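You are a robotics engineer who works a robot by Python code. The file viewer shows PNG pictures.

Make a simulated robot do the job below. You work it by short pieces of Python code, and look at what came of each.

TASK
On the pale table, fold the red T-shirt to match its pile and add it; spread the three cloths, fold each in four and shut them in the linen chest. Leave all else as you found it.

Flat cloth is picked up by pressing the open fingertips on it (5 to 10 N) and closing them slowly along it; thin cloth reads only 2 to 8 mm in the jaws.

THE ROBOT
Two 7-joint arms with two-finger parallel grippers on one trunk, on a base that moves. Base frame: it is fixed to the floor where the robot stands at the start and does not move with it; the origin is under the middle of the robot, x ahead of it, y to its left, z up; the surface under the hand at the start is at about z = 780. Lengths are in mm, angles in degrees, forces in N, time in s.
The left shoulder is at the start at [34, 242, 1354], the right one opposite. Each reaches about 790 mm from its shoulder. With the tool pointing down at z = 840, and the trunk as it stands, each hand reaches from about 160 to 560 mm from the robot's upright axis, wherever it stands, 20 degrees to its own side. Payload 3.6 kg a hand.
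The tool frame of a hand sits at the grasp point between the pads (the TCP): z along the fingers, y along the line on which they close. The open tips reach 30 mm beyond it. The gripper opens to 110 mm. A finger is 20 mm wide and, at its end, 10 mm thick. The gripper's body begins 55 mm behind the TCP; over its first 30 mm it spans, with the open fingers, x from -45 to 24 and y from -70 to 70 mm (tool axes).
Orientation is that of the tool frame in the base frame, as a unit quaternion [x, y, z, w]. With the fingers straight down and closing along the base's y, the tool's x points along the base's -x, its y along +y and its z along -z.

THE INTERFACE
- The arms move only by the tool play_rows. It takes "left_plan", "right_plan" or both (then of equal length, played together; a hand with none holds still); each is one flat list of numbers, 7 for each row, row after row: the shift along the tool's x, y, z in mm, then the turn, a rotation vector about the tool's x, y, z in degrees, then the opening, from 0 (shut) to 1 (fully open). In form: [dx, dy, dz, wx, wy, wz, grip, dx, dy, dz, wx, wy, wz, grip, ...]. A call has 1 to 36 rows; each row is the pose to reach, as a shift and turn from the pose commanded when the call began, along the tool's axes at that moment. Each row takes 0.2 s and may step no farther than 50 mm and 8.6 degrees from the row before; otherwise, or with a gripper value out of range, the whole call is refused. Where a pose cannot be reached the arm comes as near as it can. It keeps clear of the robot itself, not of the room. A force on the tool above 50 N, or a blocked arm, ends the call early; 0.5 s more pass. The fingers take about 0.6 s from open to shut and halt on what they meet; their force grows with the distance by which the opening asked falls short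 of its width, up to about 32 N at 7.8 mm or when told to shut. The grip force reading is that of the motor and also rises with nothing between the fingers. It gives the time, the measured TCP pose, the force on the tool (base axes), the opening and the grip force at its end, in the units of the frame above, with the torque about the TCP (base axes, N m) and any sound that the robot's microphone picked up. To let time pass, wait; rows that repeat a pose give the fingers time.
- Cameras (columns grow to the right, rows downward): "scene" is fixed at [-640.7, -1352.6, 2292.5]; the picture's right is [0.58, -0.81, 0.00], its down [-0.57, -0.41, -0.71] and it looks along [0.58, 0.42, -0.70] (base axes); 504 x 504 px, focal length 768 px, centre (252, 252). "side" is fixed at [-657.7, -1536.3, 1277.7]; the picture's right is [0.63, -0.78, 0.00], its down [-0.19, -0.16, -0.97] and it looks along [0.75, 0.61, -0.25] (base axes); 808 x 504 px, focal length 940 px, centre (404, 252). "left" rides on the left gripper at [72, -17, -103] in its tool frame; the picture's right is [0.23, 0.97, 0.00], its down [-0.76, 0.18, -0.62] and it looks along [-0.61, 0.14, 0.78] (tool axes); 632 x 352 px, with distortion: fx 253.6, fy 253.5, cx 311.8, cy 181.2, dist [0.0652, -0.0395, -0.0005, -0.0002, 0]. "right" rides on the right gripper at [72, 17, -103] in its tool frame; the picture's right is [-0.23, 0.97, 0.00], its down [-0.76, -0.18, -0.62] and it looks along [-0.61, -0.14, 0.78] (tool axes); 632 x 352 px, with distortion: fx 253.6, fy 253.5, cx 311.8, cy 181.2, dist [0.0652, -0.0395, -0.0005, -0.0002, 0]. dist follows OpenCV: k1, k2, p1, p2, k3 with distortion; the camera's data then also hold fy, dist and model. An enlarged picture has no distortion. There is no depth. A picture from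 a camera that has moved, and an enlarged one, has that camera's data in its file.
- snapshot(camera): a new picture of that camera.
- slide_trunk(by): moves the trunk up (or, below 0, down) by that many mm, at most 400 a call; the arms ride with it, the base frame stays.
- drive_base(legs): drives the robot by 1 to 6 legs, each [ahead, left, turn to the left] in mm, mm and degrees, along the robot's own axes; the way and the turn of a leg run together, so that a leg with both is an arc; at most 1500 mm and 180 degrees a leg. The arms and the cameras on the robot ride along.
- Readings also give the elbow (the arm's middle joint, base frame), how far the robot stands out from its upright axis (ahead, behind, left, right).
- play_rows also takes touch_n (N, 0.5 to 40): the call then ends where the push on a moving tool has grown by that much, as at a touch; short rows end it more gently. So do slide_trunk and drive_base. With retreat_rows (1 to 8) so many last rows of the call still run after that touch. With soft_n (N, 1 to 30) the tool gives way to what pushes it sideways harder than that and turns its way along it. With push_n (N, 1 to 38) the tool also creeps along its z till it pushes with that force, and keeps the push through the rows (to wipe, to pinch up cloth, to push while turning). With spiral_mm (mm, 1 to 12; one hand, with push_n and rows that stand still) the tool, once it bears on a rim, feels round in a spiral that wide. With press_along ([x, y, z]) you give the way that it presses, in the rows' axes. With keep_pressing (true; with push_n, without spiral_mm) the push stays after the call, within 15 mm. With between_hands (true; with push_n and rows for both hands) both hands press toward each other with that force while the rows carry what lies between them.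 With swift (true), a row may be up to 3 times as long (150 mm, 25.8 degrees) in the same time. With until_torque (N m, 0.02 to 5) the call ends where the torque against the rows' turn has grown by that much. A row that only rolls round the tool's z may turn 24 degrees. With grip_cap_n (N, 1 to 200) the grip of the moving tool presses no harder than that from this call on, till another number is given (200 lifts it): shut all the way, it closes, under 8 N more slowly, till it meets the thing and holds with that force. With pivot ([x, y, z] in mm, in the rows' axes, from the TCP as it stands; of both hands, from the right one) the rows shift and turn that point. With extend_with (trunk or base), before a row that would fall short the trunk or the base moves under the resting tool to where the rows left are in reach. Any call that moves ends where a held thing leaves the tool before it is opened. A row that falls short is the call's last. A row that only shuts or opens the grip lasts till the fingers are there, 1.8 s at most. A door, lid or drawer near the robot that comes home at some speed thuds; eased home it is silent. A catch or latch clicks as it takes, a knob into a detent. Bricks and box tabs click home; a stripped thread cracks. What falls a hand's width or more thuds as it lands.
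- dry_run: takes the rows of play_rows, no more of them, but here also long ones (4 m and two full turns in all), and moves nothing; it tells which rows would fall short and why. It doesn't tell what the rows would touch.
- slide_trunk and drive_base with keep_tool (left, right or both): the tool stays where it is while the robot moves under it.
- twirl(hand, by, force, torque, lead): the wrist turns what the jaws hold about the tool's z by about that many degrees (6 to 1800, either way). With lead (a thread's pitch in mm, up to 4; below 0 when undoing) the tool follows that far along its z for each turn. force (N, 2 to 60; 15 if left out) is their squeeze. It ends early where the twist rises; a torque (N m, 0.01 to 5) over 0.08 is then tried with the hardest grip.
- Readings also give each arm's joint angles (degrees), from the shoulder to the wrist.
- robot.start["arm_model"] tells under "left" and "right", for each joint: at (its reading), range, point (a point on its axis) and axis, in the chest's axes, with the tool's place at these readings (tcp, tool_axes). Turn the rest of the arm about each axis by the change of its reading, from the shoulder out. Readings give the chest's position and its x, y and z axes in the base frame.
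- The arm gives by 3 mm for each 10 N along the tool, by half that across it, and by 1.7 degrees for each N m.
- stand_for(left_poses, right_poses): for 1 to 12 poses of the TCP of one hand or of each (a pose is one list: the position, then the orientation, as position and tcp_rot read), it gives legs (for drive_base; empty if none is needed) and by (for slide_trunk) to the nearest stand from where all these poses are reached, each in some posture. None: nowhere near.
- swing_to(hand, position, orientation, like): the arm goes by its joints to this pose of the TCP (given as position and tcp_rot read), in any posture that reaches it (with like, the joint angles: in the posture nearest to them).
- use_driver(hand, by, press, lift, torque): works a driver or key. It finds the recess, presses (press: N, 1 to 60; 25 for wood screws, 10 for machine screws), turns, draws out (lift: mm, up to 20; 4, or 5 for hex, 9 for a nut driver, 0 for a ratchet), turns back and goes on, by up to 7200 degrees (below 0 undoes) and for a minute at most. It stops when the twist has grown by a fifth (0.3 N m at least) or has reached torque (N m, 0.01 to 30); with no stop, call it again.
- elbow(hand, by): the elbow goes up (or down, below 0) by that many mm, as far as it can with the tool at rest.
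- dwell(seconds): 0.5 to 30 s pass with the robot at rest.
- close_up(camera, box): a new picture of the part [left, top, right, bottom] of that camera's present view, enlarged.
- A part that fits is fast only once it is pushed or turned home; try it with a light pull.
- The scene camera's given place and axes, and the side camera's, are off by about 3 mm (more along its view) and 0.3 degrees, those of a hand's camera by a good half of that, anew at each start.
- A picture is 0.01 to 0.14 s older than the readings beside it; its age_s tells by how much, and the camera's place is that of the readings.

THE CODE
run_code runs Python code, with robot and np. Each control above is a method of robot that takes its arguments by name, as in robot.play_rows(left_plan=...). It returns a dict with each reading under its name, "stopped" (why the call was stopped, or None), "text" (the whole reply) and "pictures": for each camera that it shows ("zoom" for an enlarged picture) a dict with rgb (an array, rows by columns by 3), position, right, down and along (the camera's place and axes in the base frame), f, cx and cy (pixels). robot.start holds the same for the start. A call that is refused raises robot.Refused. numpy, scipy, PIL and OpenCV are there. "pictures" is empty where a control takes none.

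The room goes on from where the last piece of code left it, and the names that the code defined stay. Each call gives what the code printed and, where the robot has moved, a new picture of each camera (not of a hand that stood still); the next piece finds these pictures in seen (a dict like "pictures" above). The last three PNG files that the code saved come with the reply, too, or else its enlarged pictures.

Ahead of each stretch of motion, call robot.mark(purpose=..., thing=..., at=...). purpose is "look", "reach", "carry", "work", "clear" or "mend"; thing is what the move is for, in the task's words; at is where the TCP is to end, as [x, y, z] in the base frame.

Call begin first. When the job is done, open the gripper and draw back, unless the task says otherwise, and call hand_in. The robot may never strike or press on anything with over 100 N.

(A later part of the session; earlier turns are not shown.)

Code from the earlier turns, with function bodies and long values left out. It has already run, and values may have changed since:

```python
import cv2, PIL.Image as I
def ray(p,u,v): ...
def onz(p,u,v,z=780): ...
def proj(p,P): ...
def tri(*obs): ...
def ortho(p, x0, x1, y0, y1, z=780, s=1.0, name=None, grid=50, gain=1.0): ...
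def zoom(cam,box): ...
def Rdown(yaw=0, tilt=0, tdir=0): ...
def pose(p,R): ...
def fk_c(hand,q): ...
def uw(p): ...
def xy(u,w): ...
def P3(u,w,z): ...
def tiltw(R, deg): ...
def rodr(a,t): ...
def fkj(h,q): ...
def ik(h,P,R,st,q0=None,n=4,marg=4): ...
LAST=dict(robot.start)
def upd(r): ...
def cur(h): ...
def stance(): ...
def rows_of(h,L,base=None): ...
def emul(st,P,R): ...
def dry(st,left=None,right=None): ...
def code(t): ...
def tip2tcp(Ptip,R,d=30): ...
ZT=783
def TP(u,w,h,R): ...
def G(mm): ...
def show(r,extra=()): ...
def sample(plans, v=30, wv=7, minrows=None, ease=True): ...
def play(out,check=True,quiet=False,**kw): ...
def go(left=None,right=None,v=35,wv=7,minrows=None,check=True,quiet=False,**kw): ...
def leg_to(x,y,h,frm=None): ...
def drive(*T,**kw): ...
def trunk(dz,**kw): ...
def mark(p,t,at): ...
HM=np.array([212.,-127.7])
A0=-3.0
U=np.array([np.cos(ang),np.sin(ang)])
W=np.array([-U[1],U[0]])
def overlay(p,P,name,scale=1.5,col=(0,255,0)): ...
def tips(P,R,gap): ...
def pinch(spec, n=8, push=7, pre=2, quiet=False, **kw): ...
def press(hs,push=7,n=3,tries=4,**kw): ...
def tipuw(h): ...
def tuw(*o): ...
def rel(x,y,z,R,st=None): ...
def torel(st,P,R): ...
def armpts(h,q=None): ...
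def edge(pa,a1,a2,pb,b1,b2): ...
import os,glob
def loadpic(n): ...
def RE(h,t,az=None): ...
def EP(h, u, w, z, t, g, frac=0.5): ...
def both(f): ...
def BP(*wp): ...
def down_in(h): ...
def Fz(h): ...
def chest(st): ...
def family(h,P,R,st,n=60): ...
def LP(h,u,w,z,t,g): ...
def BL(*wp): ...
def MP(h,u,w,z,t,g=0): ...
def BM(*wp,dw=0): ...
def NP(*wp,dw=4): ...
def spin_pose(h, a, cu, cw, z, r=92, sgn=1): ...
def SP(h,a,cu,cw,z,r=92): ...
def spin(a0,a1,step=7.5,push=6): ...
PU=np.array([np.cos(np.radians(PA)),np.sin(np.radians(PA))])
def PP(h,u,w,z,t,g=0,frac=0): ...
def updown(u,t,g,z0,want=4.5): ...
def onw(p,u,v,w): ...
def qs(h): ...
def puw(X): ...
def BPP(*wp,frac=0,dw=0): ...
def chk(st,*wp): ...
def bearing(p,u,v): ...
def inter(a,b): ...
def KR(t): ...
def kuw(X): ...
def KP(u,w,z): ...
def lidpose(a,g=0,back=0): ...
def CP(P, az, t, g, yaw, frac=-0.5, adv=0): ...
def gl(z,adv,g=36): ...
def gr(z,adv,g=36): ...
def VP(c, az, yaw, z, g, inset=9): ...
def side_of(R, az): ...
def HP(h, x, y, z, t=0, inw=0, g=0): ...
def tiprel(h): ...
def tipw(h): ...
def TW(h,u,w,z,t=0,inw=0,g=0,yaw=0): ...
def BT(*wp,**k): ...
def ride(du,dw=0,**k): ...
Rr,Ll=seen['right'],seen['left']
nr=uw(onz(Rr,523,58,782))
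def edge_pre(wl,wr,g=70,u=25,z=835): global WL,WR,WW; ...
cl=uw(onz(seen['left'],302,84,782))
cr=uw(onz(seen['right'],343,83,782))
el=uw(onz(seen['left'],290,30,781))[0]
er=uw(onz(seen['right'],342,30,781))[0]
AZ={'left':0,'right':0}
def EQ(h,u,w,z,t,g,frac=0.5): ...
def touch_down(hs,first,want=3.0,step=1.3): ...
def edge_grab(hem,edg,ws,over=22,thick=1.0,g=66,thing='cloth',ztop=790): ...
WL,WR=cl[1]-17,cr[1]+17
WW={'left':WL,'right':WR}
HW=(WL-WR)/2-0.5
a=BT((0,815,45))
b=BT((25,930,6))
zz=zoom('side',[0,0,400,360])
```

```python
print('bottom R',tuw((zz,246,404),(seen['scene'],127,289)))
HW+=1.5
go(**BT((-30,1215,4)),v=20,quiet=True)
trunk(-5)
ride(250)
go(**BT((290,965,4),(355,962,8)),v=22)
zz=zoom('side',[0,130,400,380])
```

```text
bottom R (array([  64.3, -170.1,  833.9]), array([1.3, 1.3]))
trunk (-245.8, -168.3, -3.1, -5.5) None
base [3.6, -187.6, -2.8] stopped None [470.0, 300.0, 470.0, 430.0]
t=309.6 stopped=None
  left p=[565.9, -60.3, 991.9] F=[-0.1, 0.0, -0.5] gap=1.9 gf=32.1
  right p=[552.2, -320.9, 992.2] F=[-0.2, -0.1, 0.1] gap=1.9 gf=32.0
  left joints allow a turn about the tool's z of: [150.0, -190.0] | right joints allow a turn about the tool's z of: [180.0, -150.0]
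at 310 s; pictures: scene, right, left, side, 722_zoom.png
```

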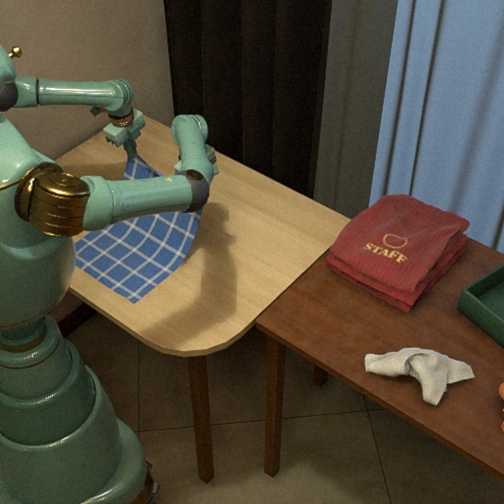

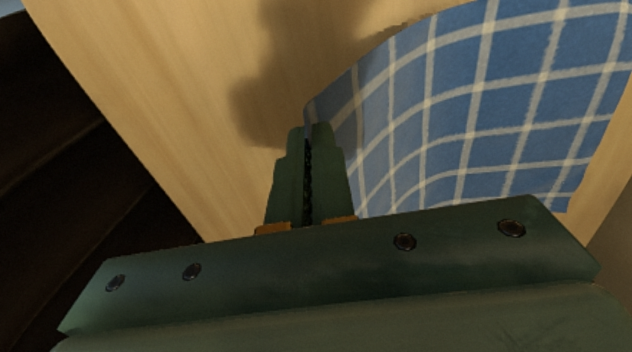

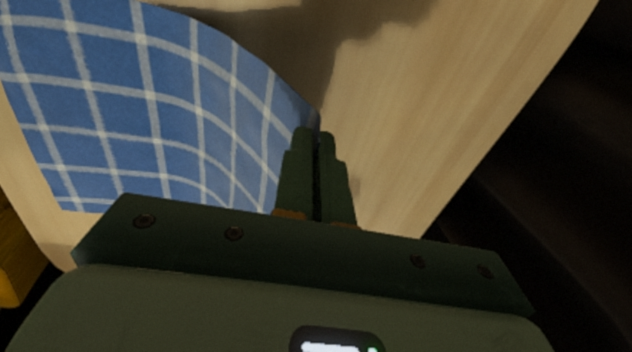

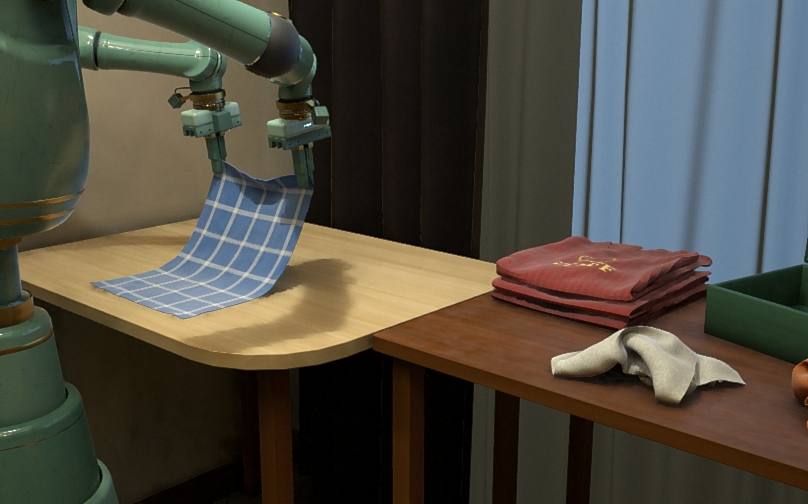

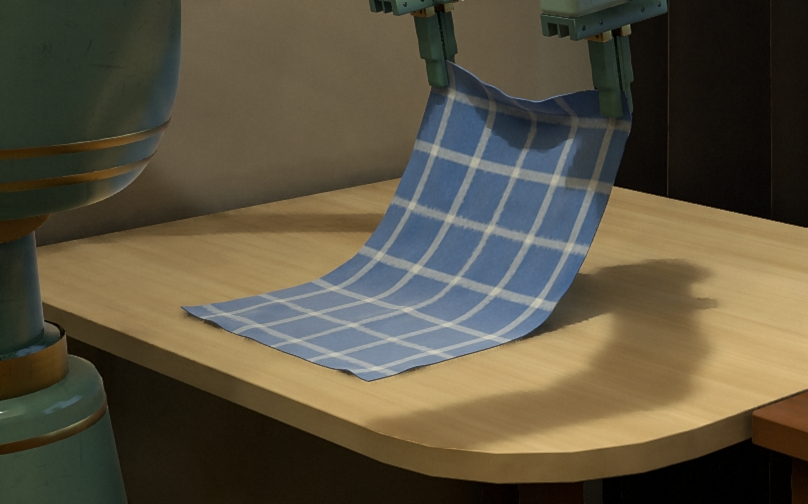

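```python
nl,_=tuw((seen['right'],566,212),(zz,181,308)); nr,_=tuw((seen['left'],62,210),(zz,368,381)); print(nl,nr,_)
def fold_back(nl,nr,bite,half,t_end=22):
    tg={'left':np.array([nl[0]+bite-2,0]),'right':np.array([nr[0]+bite-2,0])}; wc=(nl[1]+nr[1])/2
    pl={}
    for h,s in(('left',1),('right',-1)):
        u=tg[h][0]; w=wc+s*HW; H=half-bite
        pl[h]=[TW(h,u+H-8,w,783+H-6,6),TW(h,u+H*0.5,w,783+H*0.5-4,12),TW(h,u+12,w,802,t_end-2),TW(h,u,w,791,t_end)]
    return pl
HW+=2
pl=fold_back(nl,nr,22,208)
go(**pl,v=[26,26,22,10])
zz=zoom('side',[0,170,330,380])
```

```text
[ 59.   97.8 790.7] [  64.4 -186.3  784.3] [2.4 2.4]
t=313.7 stopped=None
  left p=[284.7, -44.1, 818.6] F=[0.0, -0.4, 0.5] gap=1.9 gf=31.9
  right p=[276.7, -307.0, 817.8] F=[0.1, -0.7, -0.1] gap=1.9 gf=31.6
  left joints allow a turn about the tool's z of: [240.0, -220.0] | right joints allow a turn about the tool's z of: [210.0, -240.0]
at 314 s; pictures: scene, right, left, side, 726_zoom.png
```

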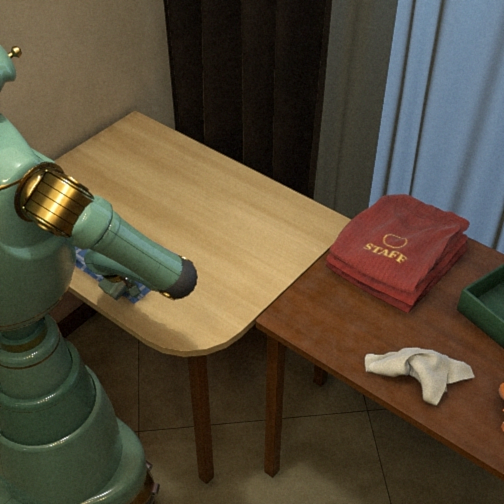

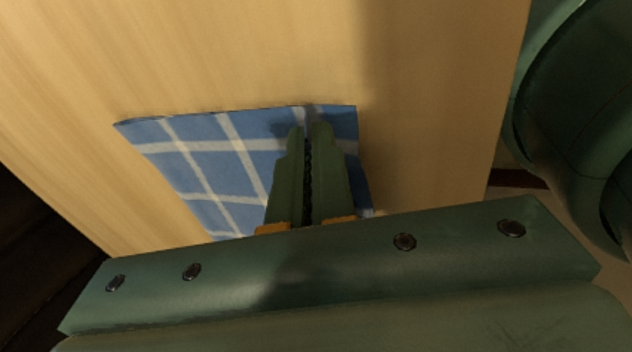

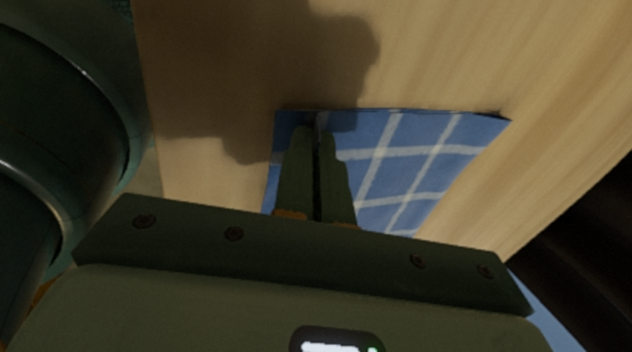

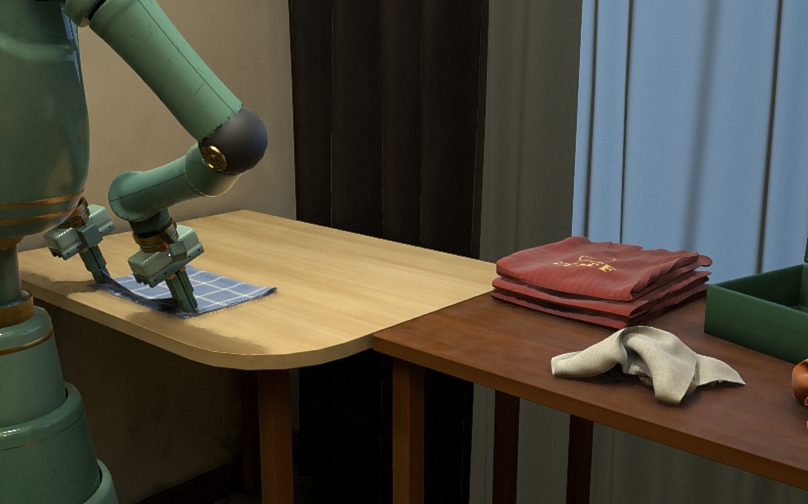

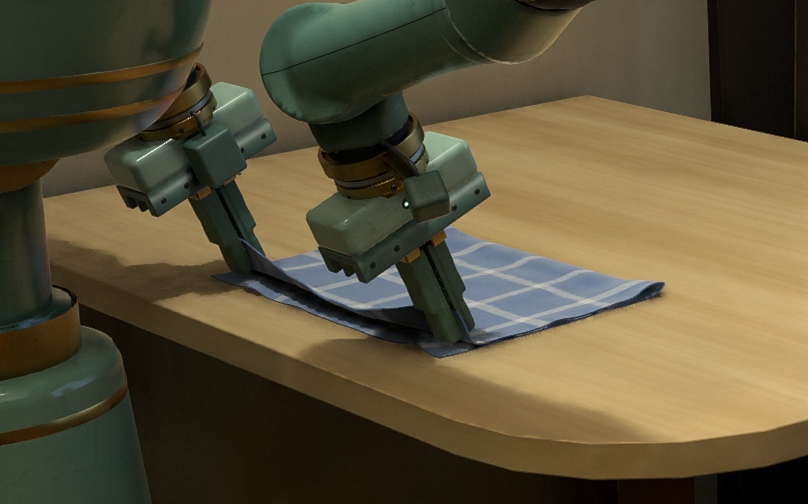

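```python
def release_back(back=22,lift=45,g=14):
    pl={}
    for h in WW:
        p,R=cur(h); n=R.apply([0,1,0]); n=n*np.sign(n[:2]@U); b=np.r_[U,0]
        p1=p+n*g/2; pl[h]=[(p1,R,G(g)),(p1-b*back+[0,0,1],R,G(g)),(p1-b*back+[0,0,lift*0.6]+b*3,R,G(g+10))]
    return pl
def SQ(h,a,cu,cw,z,r,g=110):
    P,R,_=spin_pose(h,a,cu,cw,z,r=r,sgn=1); return (P,R,G(g))
pl=release_back(); cu,cw,rs=165,-44,95
for h in WW: pl[h]+=[SQ(h,90,cu,cw,815,rs),SQ(h,90,cu,cw,787,rs)]
mark('clear','blue cloth',pl['left'][2][0])
out=sample(pl,v=[10,12,20,28,16],minrows=[2,1,1,1,1])
tst={h:out[h][::2]+[SQ(h,a,cu+12*np.sin(np.radians(2*(a-90))),cw,783,rs) for a in range(100,181,10)]+[SQ(h,180,cu-20,cw,783,rs)] for h in WW}
print(dry(None,tst['left'],tst['right']))
```

```text
right hand would fall short: row 15, 16 (row 15: the arm is stretched; short by 9.0 mm and 5.0 degrees; another posture of the arm reaches the last pose; with extend_with the robot looks for a place from which the rows are in reach)
at 314 s; pictures: scene, side
```

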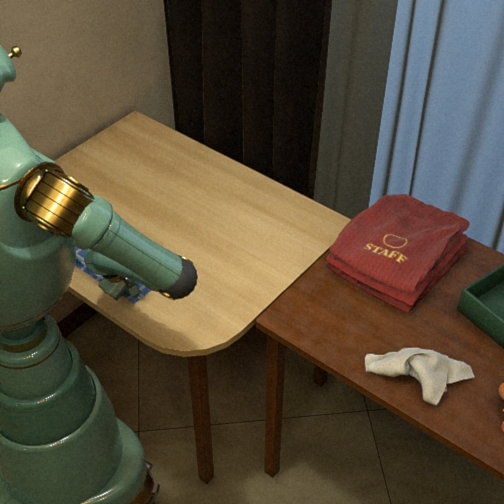

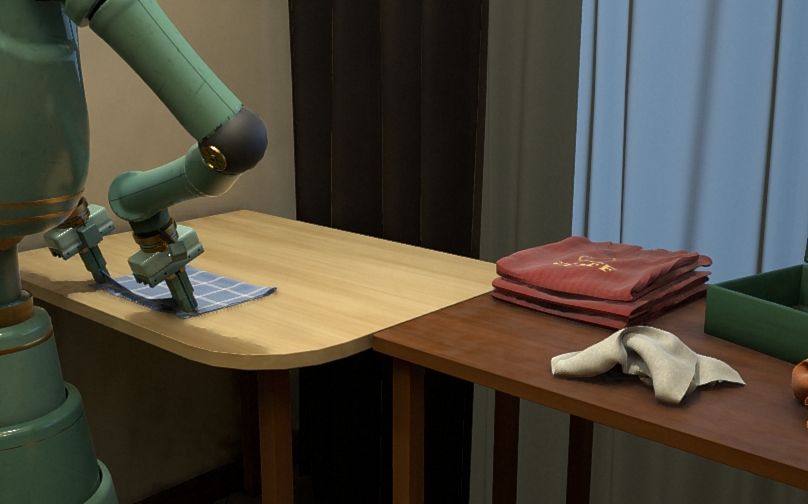

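```python
pl=release_back()
for h in WW: pl[h]+=[SQ(h,90,cu,cw,837,rs)]
go(**pl,v=[10,12,20,28],minrows=[2,1,1,1],quiet=True)
mark('reach','blue cloth, halved',SQ('left',90,cu,cw,783,rs)[0])
trunk(-55)
press(['left','right'],push=5,n=3)
def spin90(cu,cw,rs,slide,g=110,bulge=12):
    out={}
    for h in WW:
        z=cur(h)[0][2]-30
        out[h]=[SQ(h,a,cu+bulge*np.sin(np.radians(2*(a-90)))-slide*0.5*np.clip((a-150)/30,0,1),cw,z,rs,g) for a in [93]+list(np.linspace(99,180,12))]+[SQ(h,180,cu-slide,cw,z,rs,g)]
    return play(out,push_n=5)
mark('work','blue cloth, quarter turn',SQ('left',180,cu-20,cw,783,rs)[0])
r=spin90(cu,cw,rs,18)
```

```text
trunk (3.3, -187.6, -2.8, -54.80000000000018) None
press [('left', 813.6, [-0.4, 1.3, 3.5]), ('right', 812.9, [-0.4, -0.3, 1.5])] 318.8
press [('left', 813.5, [-0.3, -0.3, 3.7]), ('right', 812.5, [-1.9, -1.3, 7.7])] 319.5
t=322.8 stopped=None
  left p=[262.5, -174.3, 812.7] F=[2.3, -0.4, 3.2] gap=109.9 gf=0.1
  right p=[451.8, -184.2, 813.4] F=[-0.2, -0.2, 4.7] gap=109.9 gf=0.1
  left joints allow a turn about the tool's z of: [300.0, -90.0] | right joints allow a turn about the tool's z of: [280.0, -70.0]
at 323 s; pictures: scene, right, left, side
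```

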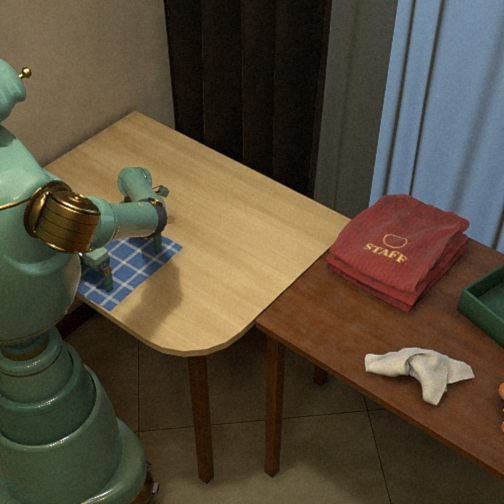

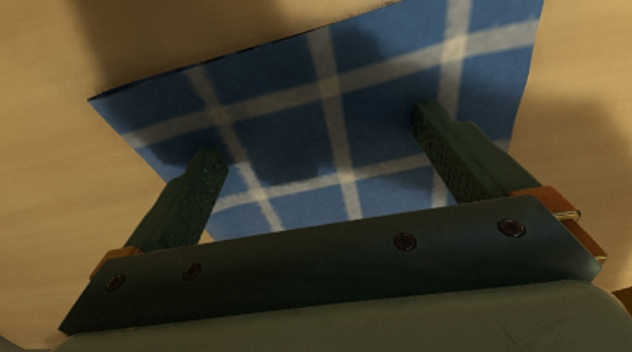

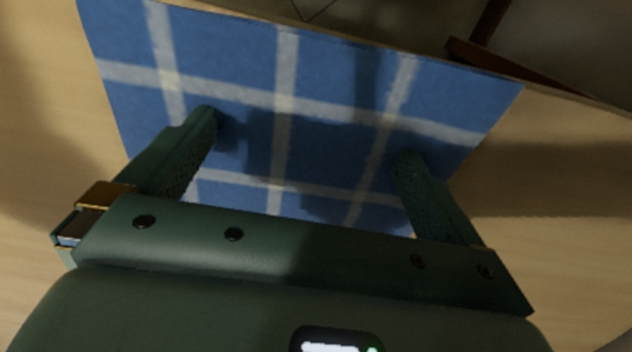

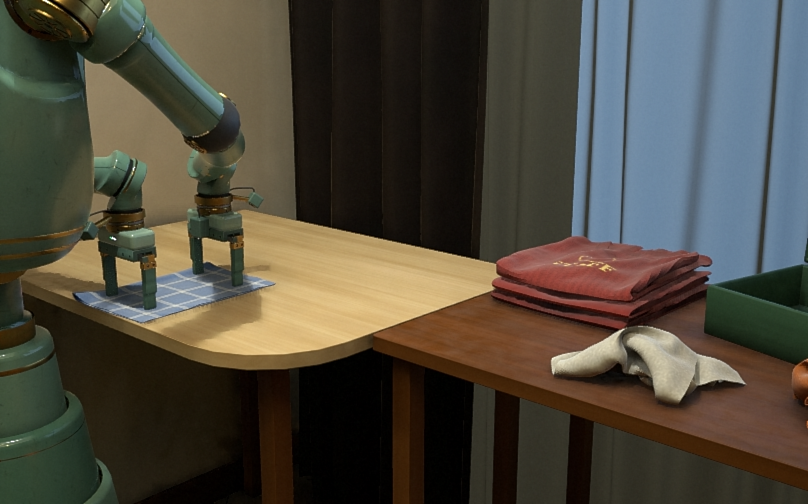

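```python
print(uw(onz(seen['left'],524,85,783)),uw(onz(seen['right'],88,99,783)))
mark('reach','blue cloth, near corners',EP('left',30,43,785,50,66)[0])
go(**{h:[(cur(h)[0]+[0,0,40],cur(h)[1])] for h in WW},v=22,quiet=True)
drive((-205,-158,-3))
WL,WR=43,-131; WW={'left':WL,'right':WR}
go(left=[EQ('left',-20,WL+5,870,25,80),EQ('left',22,WL,830,50,66)],right=[EQ('right',40,WR-20,875,25,80),EQ('right',22,WR,830,50,66)],v=[36,22],wv=7.8)
```

```text
[-0.6 53.7] [291.3  64.5]
base [-199.8, -155.5, -3.1] stopped None [550.0, 310.0, 370.0, 300.0]
t=329.6 stopped=None
  left p=[191.3, -83.7, 824.7] F=[0.4, -1.5, 1.1] gap=65.1 gf=0.0
  right p=[183.1, -257.4, 824.4] F=[-0.5, -1.9, -0.3] gap=65.1 gf=0.1
  left joints allow a turn about the tool's z of: [250.0, -210.0] | right joints allow a turn about the tool's z of: [190.0, -250.0]
at 330 s; pictures: scene, right, left, side
```

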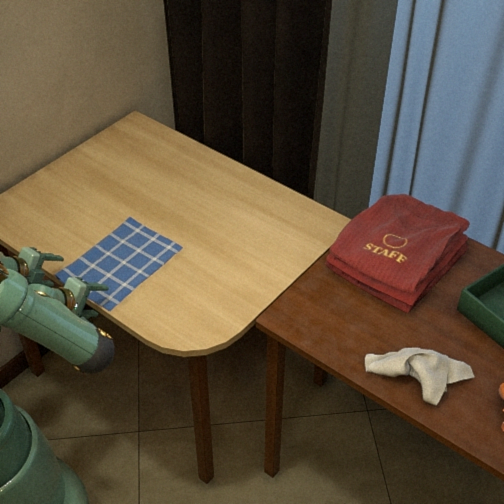

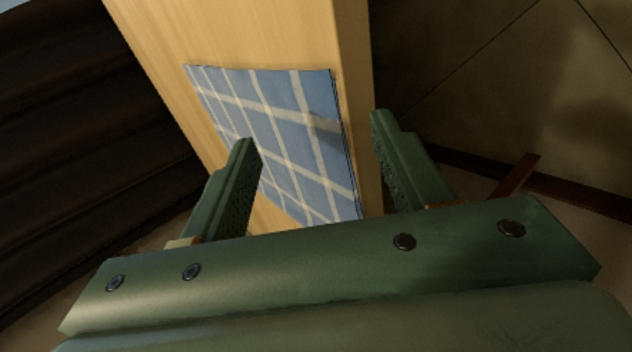

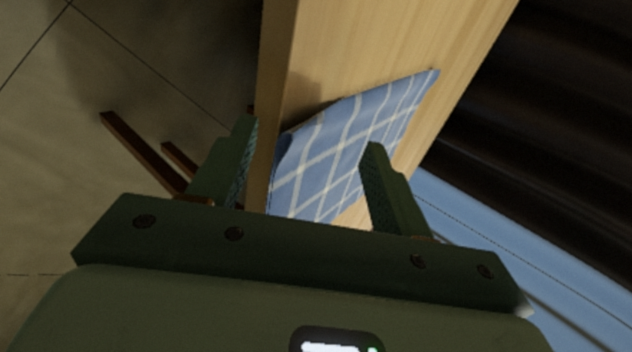

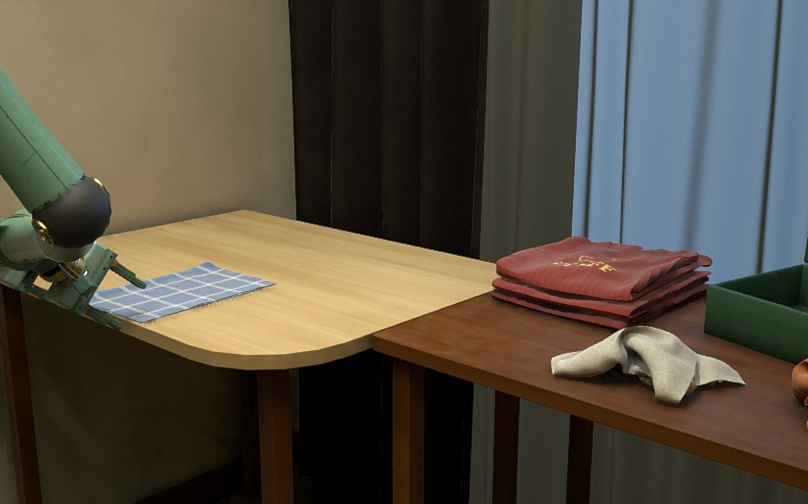

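```python
fs=sorted(f[:-4] for f in os.listdir('pics') if f.endswith('left.png')); Lprev=loadpic(fs[-2])
print(fs[-3:],tuw((seen['left'],281,134),(Lprev,524,85)))
cr=uw(onz(seen['right'],331,68,783)); el=uw(onz(seen['left'],295,30,781))[0]; er=uw(onz(seen['right'],336,30,781))[0]
print(cr,el,er,'far',uw(onz(seen['right'],183,65,783)),uw(onz(seen['left'],440,70,785)))
```

```text
['729_left', '737_left', '743_left'] (array([ -5.4,  42.3, 791.9]), array([4.3, 4.3]))
[  -1.2 -163.7] -1.168635802823328 -7.165422717532759 far [ 303.6 -148.5] [315.3  53.3]
at 330 s; pictures: none, as the robot has not moved
```

```python
WL,WR=29,-143; WW={'left':WL,'right':WR}
edge_grab({'left':-1,'right':-1},{'left':el,'right':er},WW,thick=2.2,thing='blue cloth',ztop=792)
HW=(WL-WR)/2+0.5; WC=(WL+WR)/2
mark('work','blue cloth, second fold',TW('left',140,WC+HW,790)[0])
go(**BT((-18,820,45),(-35,903,12),(12,903,4)),v=22,wv=7.5)
zz=zoom('side',[0,130,330,380])
```

```text
touch 1 {'left': 2.6, 'right': 3.2} [777.1, 777.3]
t=335.5 stopped=None
  left p=[182.8, -97.3, 800.9] F=[1.1, -1.6, 3.0] gap=3.0 gf=23.9
  right p=[167.6, -268.8, 800.0] F=[-0.8, -2.2, 0.0] gap=3.0 gf=23.1
  left joints allow a turn about the tool's z of: [260.0, -190.0] | right joints allow a turn about the tool's z of: [200.0, -260.0]
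t=338.5 stopped=None
  left p=[223.3, -97.5, 932.1] F=[-0.1, 0.2, -0.4] gap=3.0 gf=23.0
  right p=[214.7, -271.5, 933.4] F=[-0.3, -0.4, 0.0] gap=3.0 gf=23.0
  left joints allow a turn about the tool's z of: [180.0, -150.0] | right joints allow a turn about the tool's z of: [160.0, -180.0]
at 339 s; pictures: scene, right, left, side, 754_zoom.png
```

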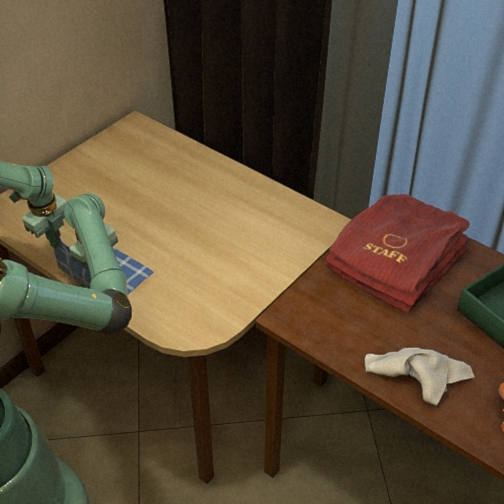

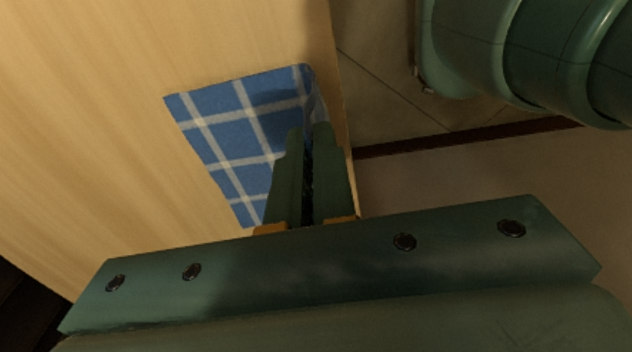

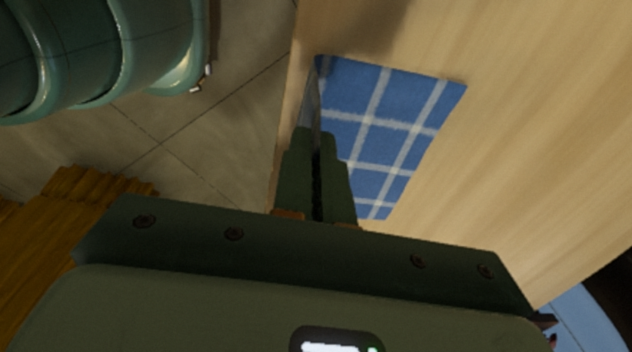

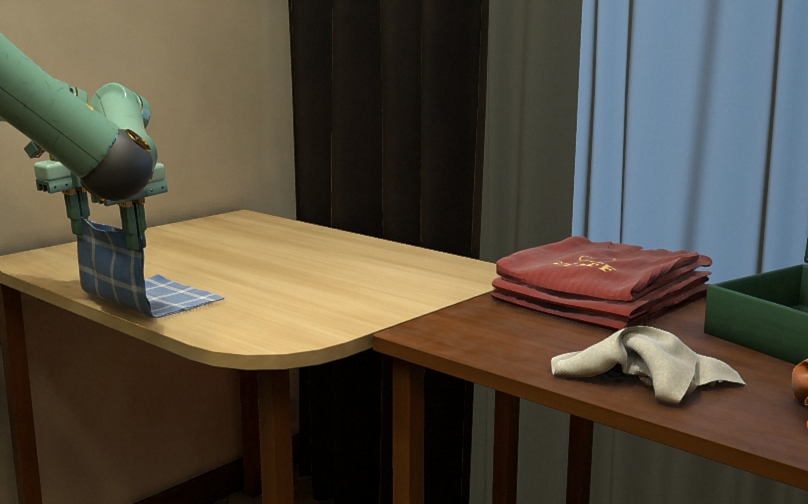

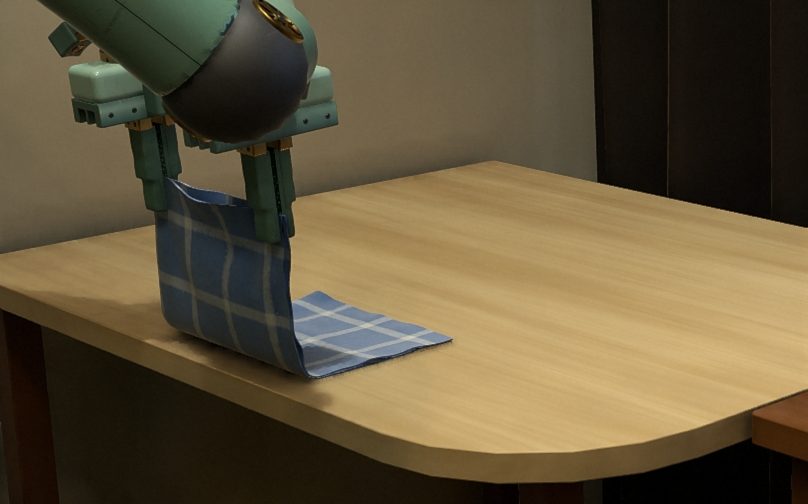

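```python
fl,e1=tuw((seen['left'],467,86),(seen['right'],243,227)); fr,e2=tuw((seen['right'],163,97),(seen['left'],386,219)); print(fl,fr,e1,e2)
trunk(-105,keep_tool='both')
def fold_fwd(fl,fr,bite,zend=792):
    wc=(fl[1]+fr[1])/2; pl={}
    for h,s,f in(('left',1,fl),('right',-1,fr)):
        u=f[0]-bite; w=wc+s*HW; u0,w0,h0=tipuw(h)
        pl[h]=[TW(h,(u0+u)/2+4,(w0+w)/2,783+h0/2+4,2),TW(h,u-8,w,zend+12,-2),TW(h,u,w,zend,-4),TW(h,u+9,w,zend+1,0,0,16),TW(h,u+bite+12,w,zend+1,10,0,16),TW(h,u+bite+4,w,zend+50,12,0,40)]
    return pl
go(**fold_fwd(fl,fr,25),v=[24,20,12,12,14,26],minrows=[1,1,1,2,1,1])
zz=zoom('side',[0,190,300,380])
```

```text
[174.3  52.8 785.1] [ 180.2 -152.5  779.6] [0.3 0.3] [0.2 0.2]
trunk (-199.4, -155.6, -3.1, -104.0) None
t=344.5 stopped=None
  left p=[384.9, -100.2, 870.7] F=[-0.2, 0.1, 0.0] gap=40.0 gf=0.0
  right p=[382.3, -274.2, 871.4] F=[-0.2, -0.4, 0.1] gap=40.0 gf=0.0
  left joints allow a turn about the tool's z of: [150.0, -190.0] | right joints allow a turn about the tool's z of: [220.0, -150.0]
at 345 s; pictures: scene, right, left, side, 759_zoom.png
```

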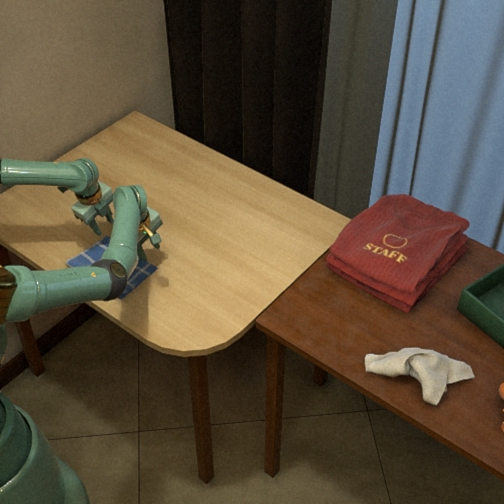

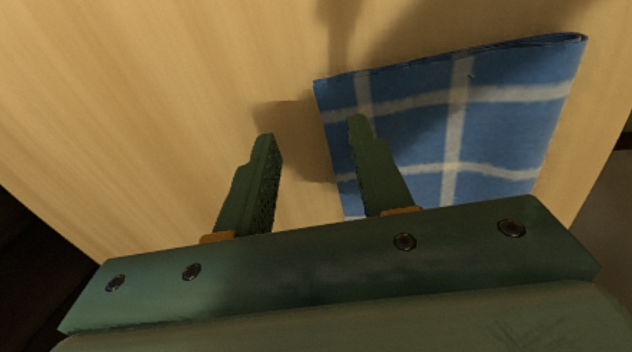

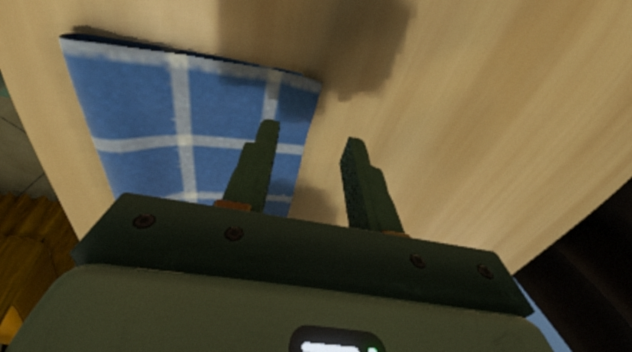

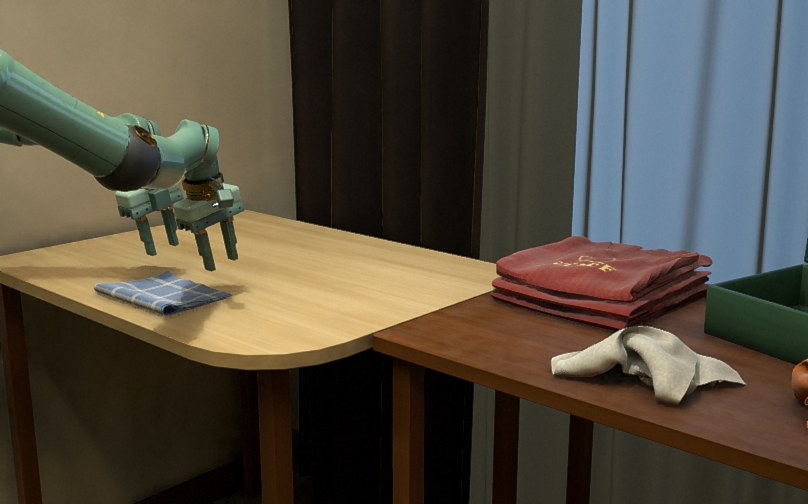

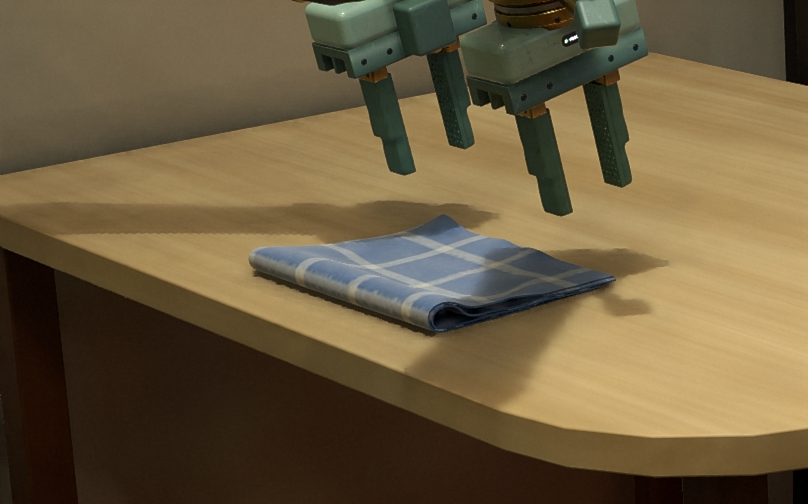

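```python
print(AZ, ZT, HM, U, W)
I.fromarray(np.vstack([seen['left']['rgb'],seen['right']['rgb']])).resize((948,1056)).save('a.png')
I.fromarray(seen['scene']['rgb']).resize((1008,1008)).save('b.png')
I.fromarray(seen['side']['rgb']).save('c.png')
```

```text
{'left': 0, 'right': 0} 783 [ 212.  -127.7] [ 1.  -0.1] [0.1 1. ]
at 345 s; pictures: a.png, b.png, c.png
```

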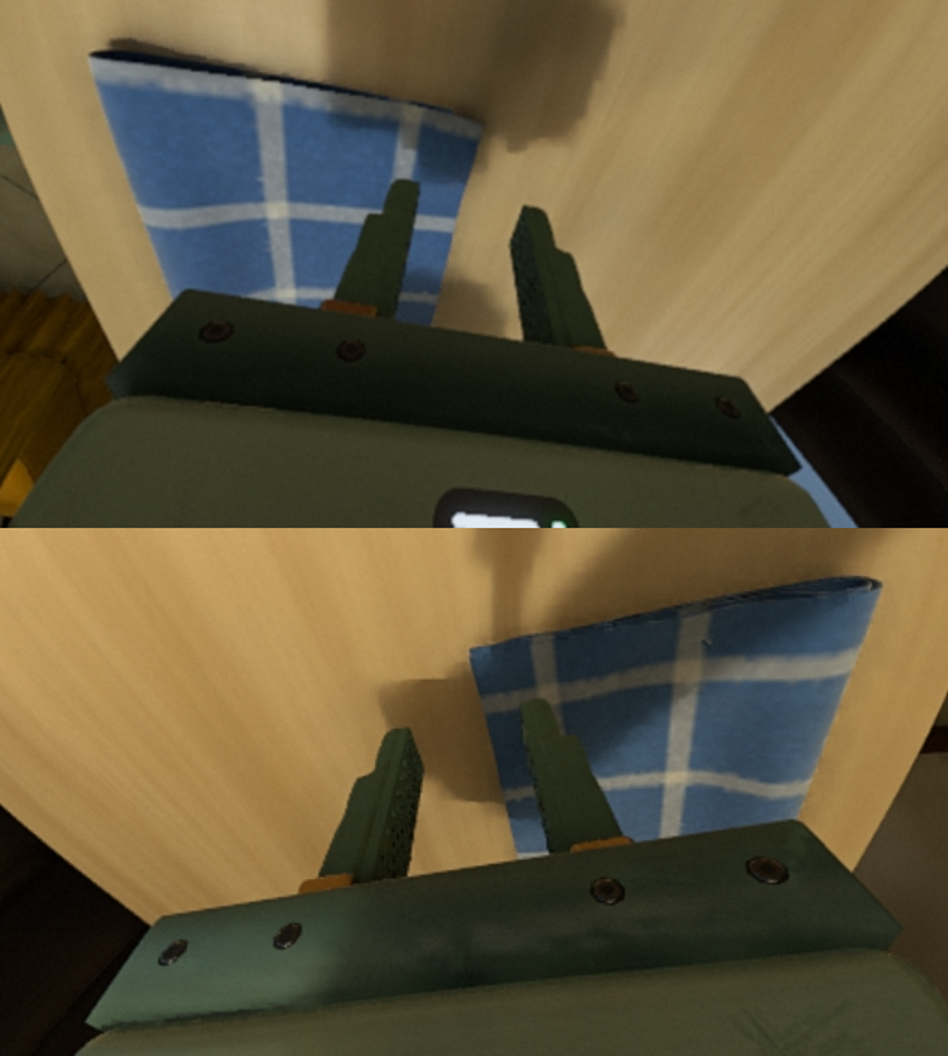

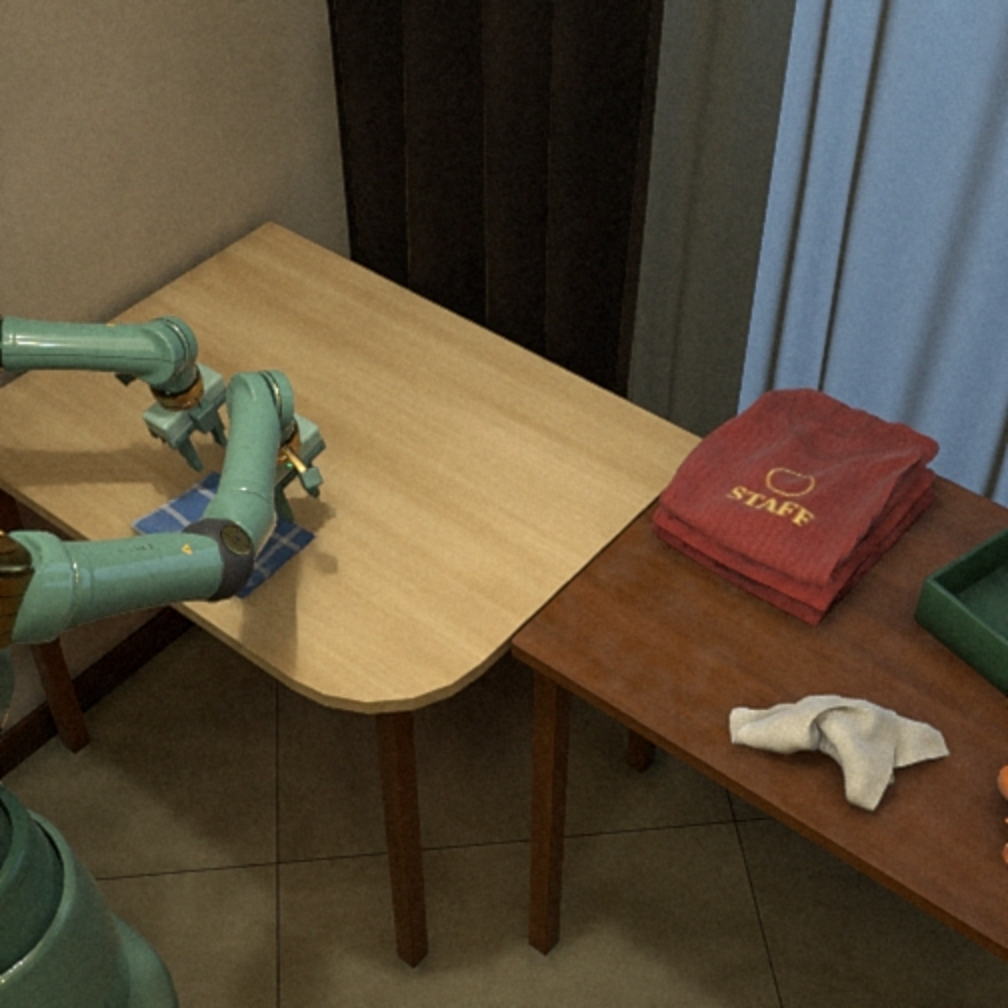

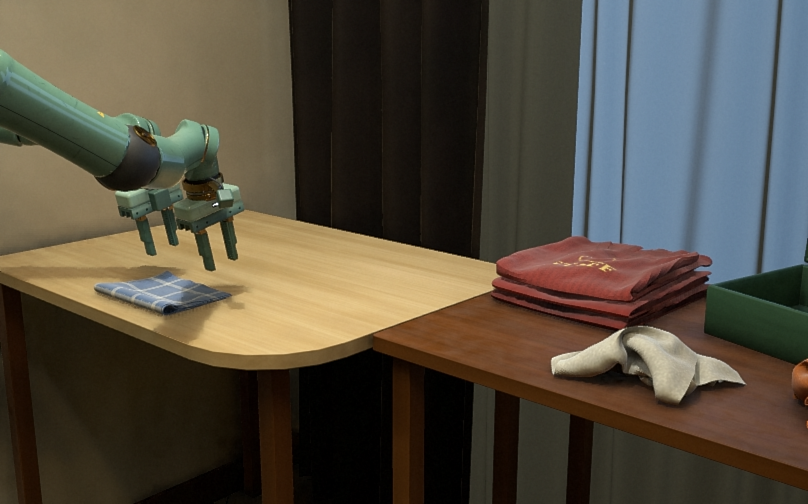

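```python
L_,R_=seen['left'],seen['right']
for z in (783,790,796):
    print(z,'L nose',uw(onz(L_,60,37,z)).round(1),'L far',uw(onz(L_,322,82,z)).round(1),'R nose',uw(onz(R_,587,37,z)).round(1),'R far',uw(onz(R_,314,81,z)).round(1))
z1=zoom('side',[80,230,250,336]); I.fromarray(z1['rgb']).save('a.png')
z2=zoom('right',[470,0,632,90]); I.fromarray(z2['rgb']).save('b.png')
z3=zoom('left',[20,0,182,90]); I.fromarray(z3['rgb']).save('c.png')
```

```text
783 L nose [39.5 50.2] L far [194.3  51.1] R nose [  34.  -150.2] R far [ 191.3 -151.6]
790 L nose [43.1 52.4] L far [192.   53.3] R nose [  38.  -152.4] R far [ 189.4 -153.8]
796 L nose [46.1 54.3] L far [190.1  55.2] R nose [  41.4 -154.3] R far [ 187.7 -155.7]
at 345 s; pictures: a.png, b.png, c.png
```

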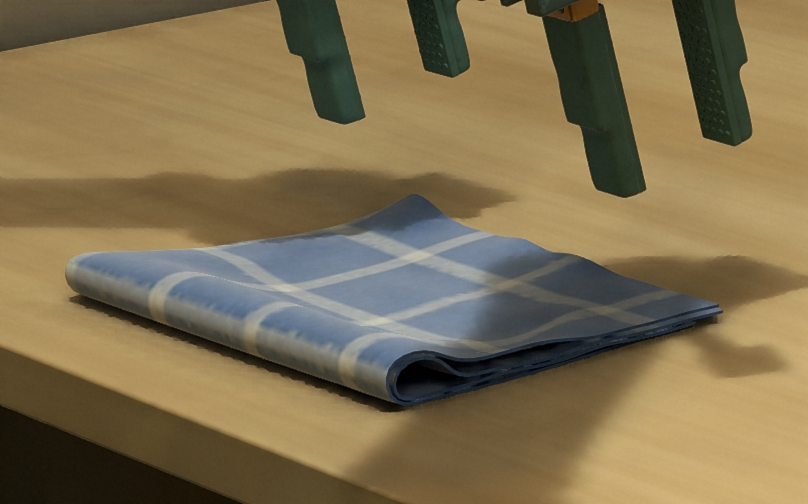

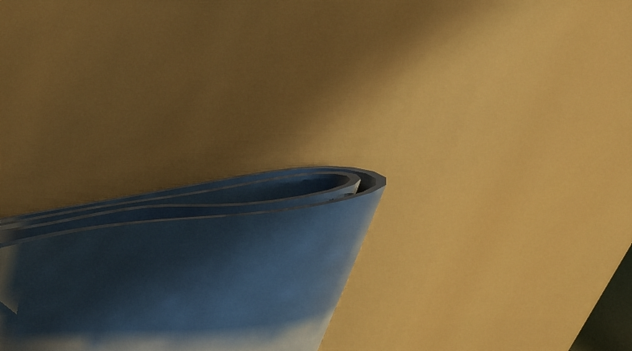

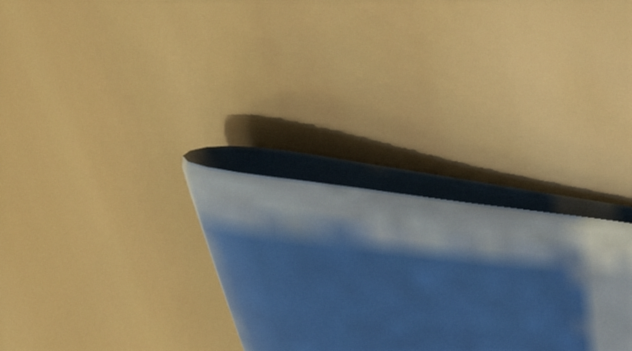

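```python
def nose_touch(nose,ws,over=29,t=33,g=106,thick=4.5,thing='cloth'):
    global WW,WL,WR,WC,HW,PU
    WW=dict(ws); WL,WR=ws['left'],ws['right']; WC=(WL+WR)/2; HW=(WL-WR)/2
    PU={h:nose[h]+over+7 for h in ws}
    mark('reach',thing,EQ('right',PU['right'],WR,786,t,g)[0])
    go(**{h:[EQ(h,PU[h]-8,ws[h],868,t-6,g),EQ(h,PU[h]-13,ws[h],835,t,g),EQ(h,PU[h]-6,ws[h],810,t,g),EQ(h,PU[h],ws[h],793,t,g)] for h in ws},v=[34,22,16,12],quiet=True)
    touch_down(list(ws),781.0+thick-793)
nose_touch({'left':46,'right':41},{'left':33,'right':-134},thing='folded blue cloth')
z1=zoom('side',[40,220,250,351]); I.fromarray(z1['rgb']).save('a.png')
print(LAST['left_elbow'],LAST['left_wrist_force'],LAST['right_wrist_force'])
```

```text
touch 2 {'left': 3.0, 'right': 2.3} [780.5, 781.2]
[72.1, 176.0, 1034.9] [-0.1, -0.7, 3.7] [-0.4, -1.0, 2.6]
at 350 s; pictures: scene, right, left, side, a.png
```

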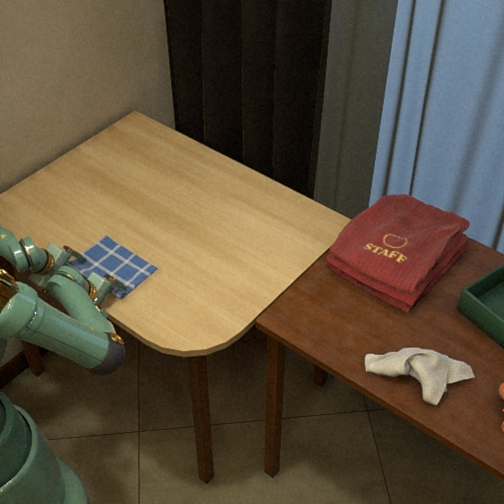

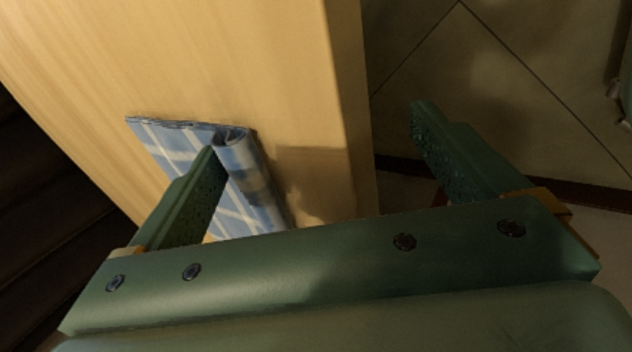

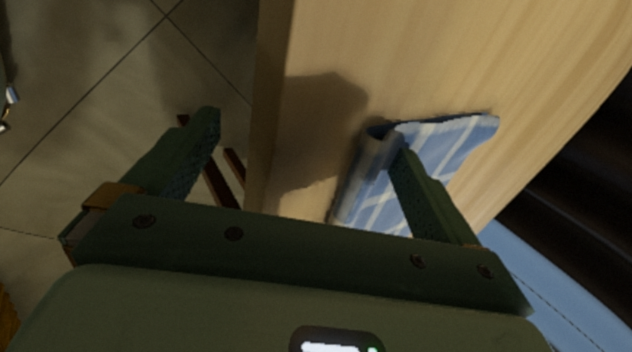

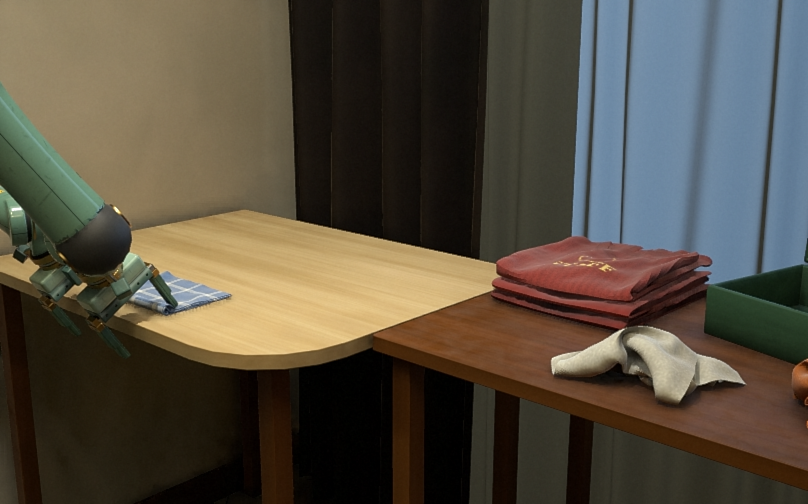

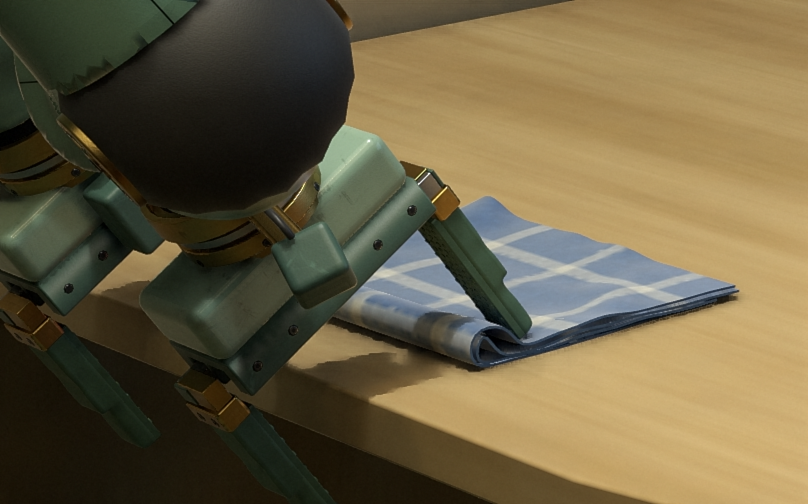

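```python
EDG={'left':-1,'right':-6}
def nose_grab(thick=4.5,thing='cloth',edg=EDG):
    hs=list(WW)
    mark('work',thing+', draw over the edge',cur('right')[0]-np.r_[U,0]*(PU['right']-edg['right']-7))
    go(**{h:[(cur(h)[0]-np.r_[U,0]*(PU[h]-edg[h]-7),cur(h)[1])] for h in hs},v=14,quiet=True)
    mark('reach',thing,EQ('right',edg['right']-5,WW['right'],783,55,0)[0])
    return go(**{h:[EQ(h,edg[h]+a,WW[h],z,t,gg,-0.5) for a,z,t,gg in((-42,738,45,78),(-19,742,53,64),(-6,751,55,53),(-5,768,55,32),(-5,780,55,10+thick),(-5,784,55,0),(-5,784,55,0))] for h in hs},v=18,minrows=[1.5,1,1,1.5,1.5,1,2])
nose_grab(thing='folded blue cloth')
z1=zoom('side',[20,220,230,351]); I.fromarray(z1['rgb']).save('a.png')
print(LAST['left_elbow'],LAST['left_joint angles'],LAST['right_joint angles'])
```

```text
t=353.9 stopped=None
  left p=[183.0, -93.1, 800.6] F=[0.9, -1.8, 1.1] gap=11.8 gf=31.9
  right p=[170.6, -259.6, 802.0] F=[0.4, -2.1, 3.5] gap=6.3 gf=19.9
  left joints allow a turn about the tool's z of: [260.0, -200.0] | right joints allow a turn about the tool's z of: [200.0, -260.0]
[28.9, 188.9, 1005.0] [39.5, 26.9, -98.3, 105.1, 5.5, -98.7, 42.2] [27.6, 27.2, -84.4, 105.6, -3.8, -92.3, 29.3]
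at 354 s; pictures: scene, right, left, side, a.png
```

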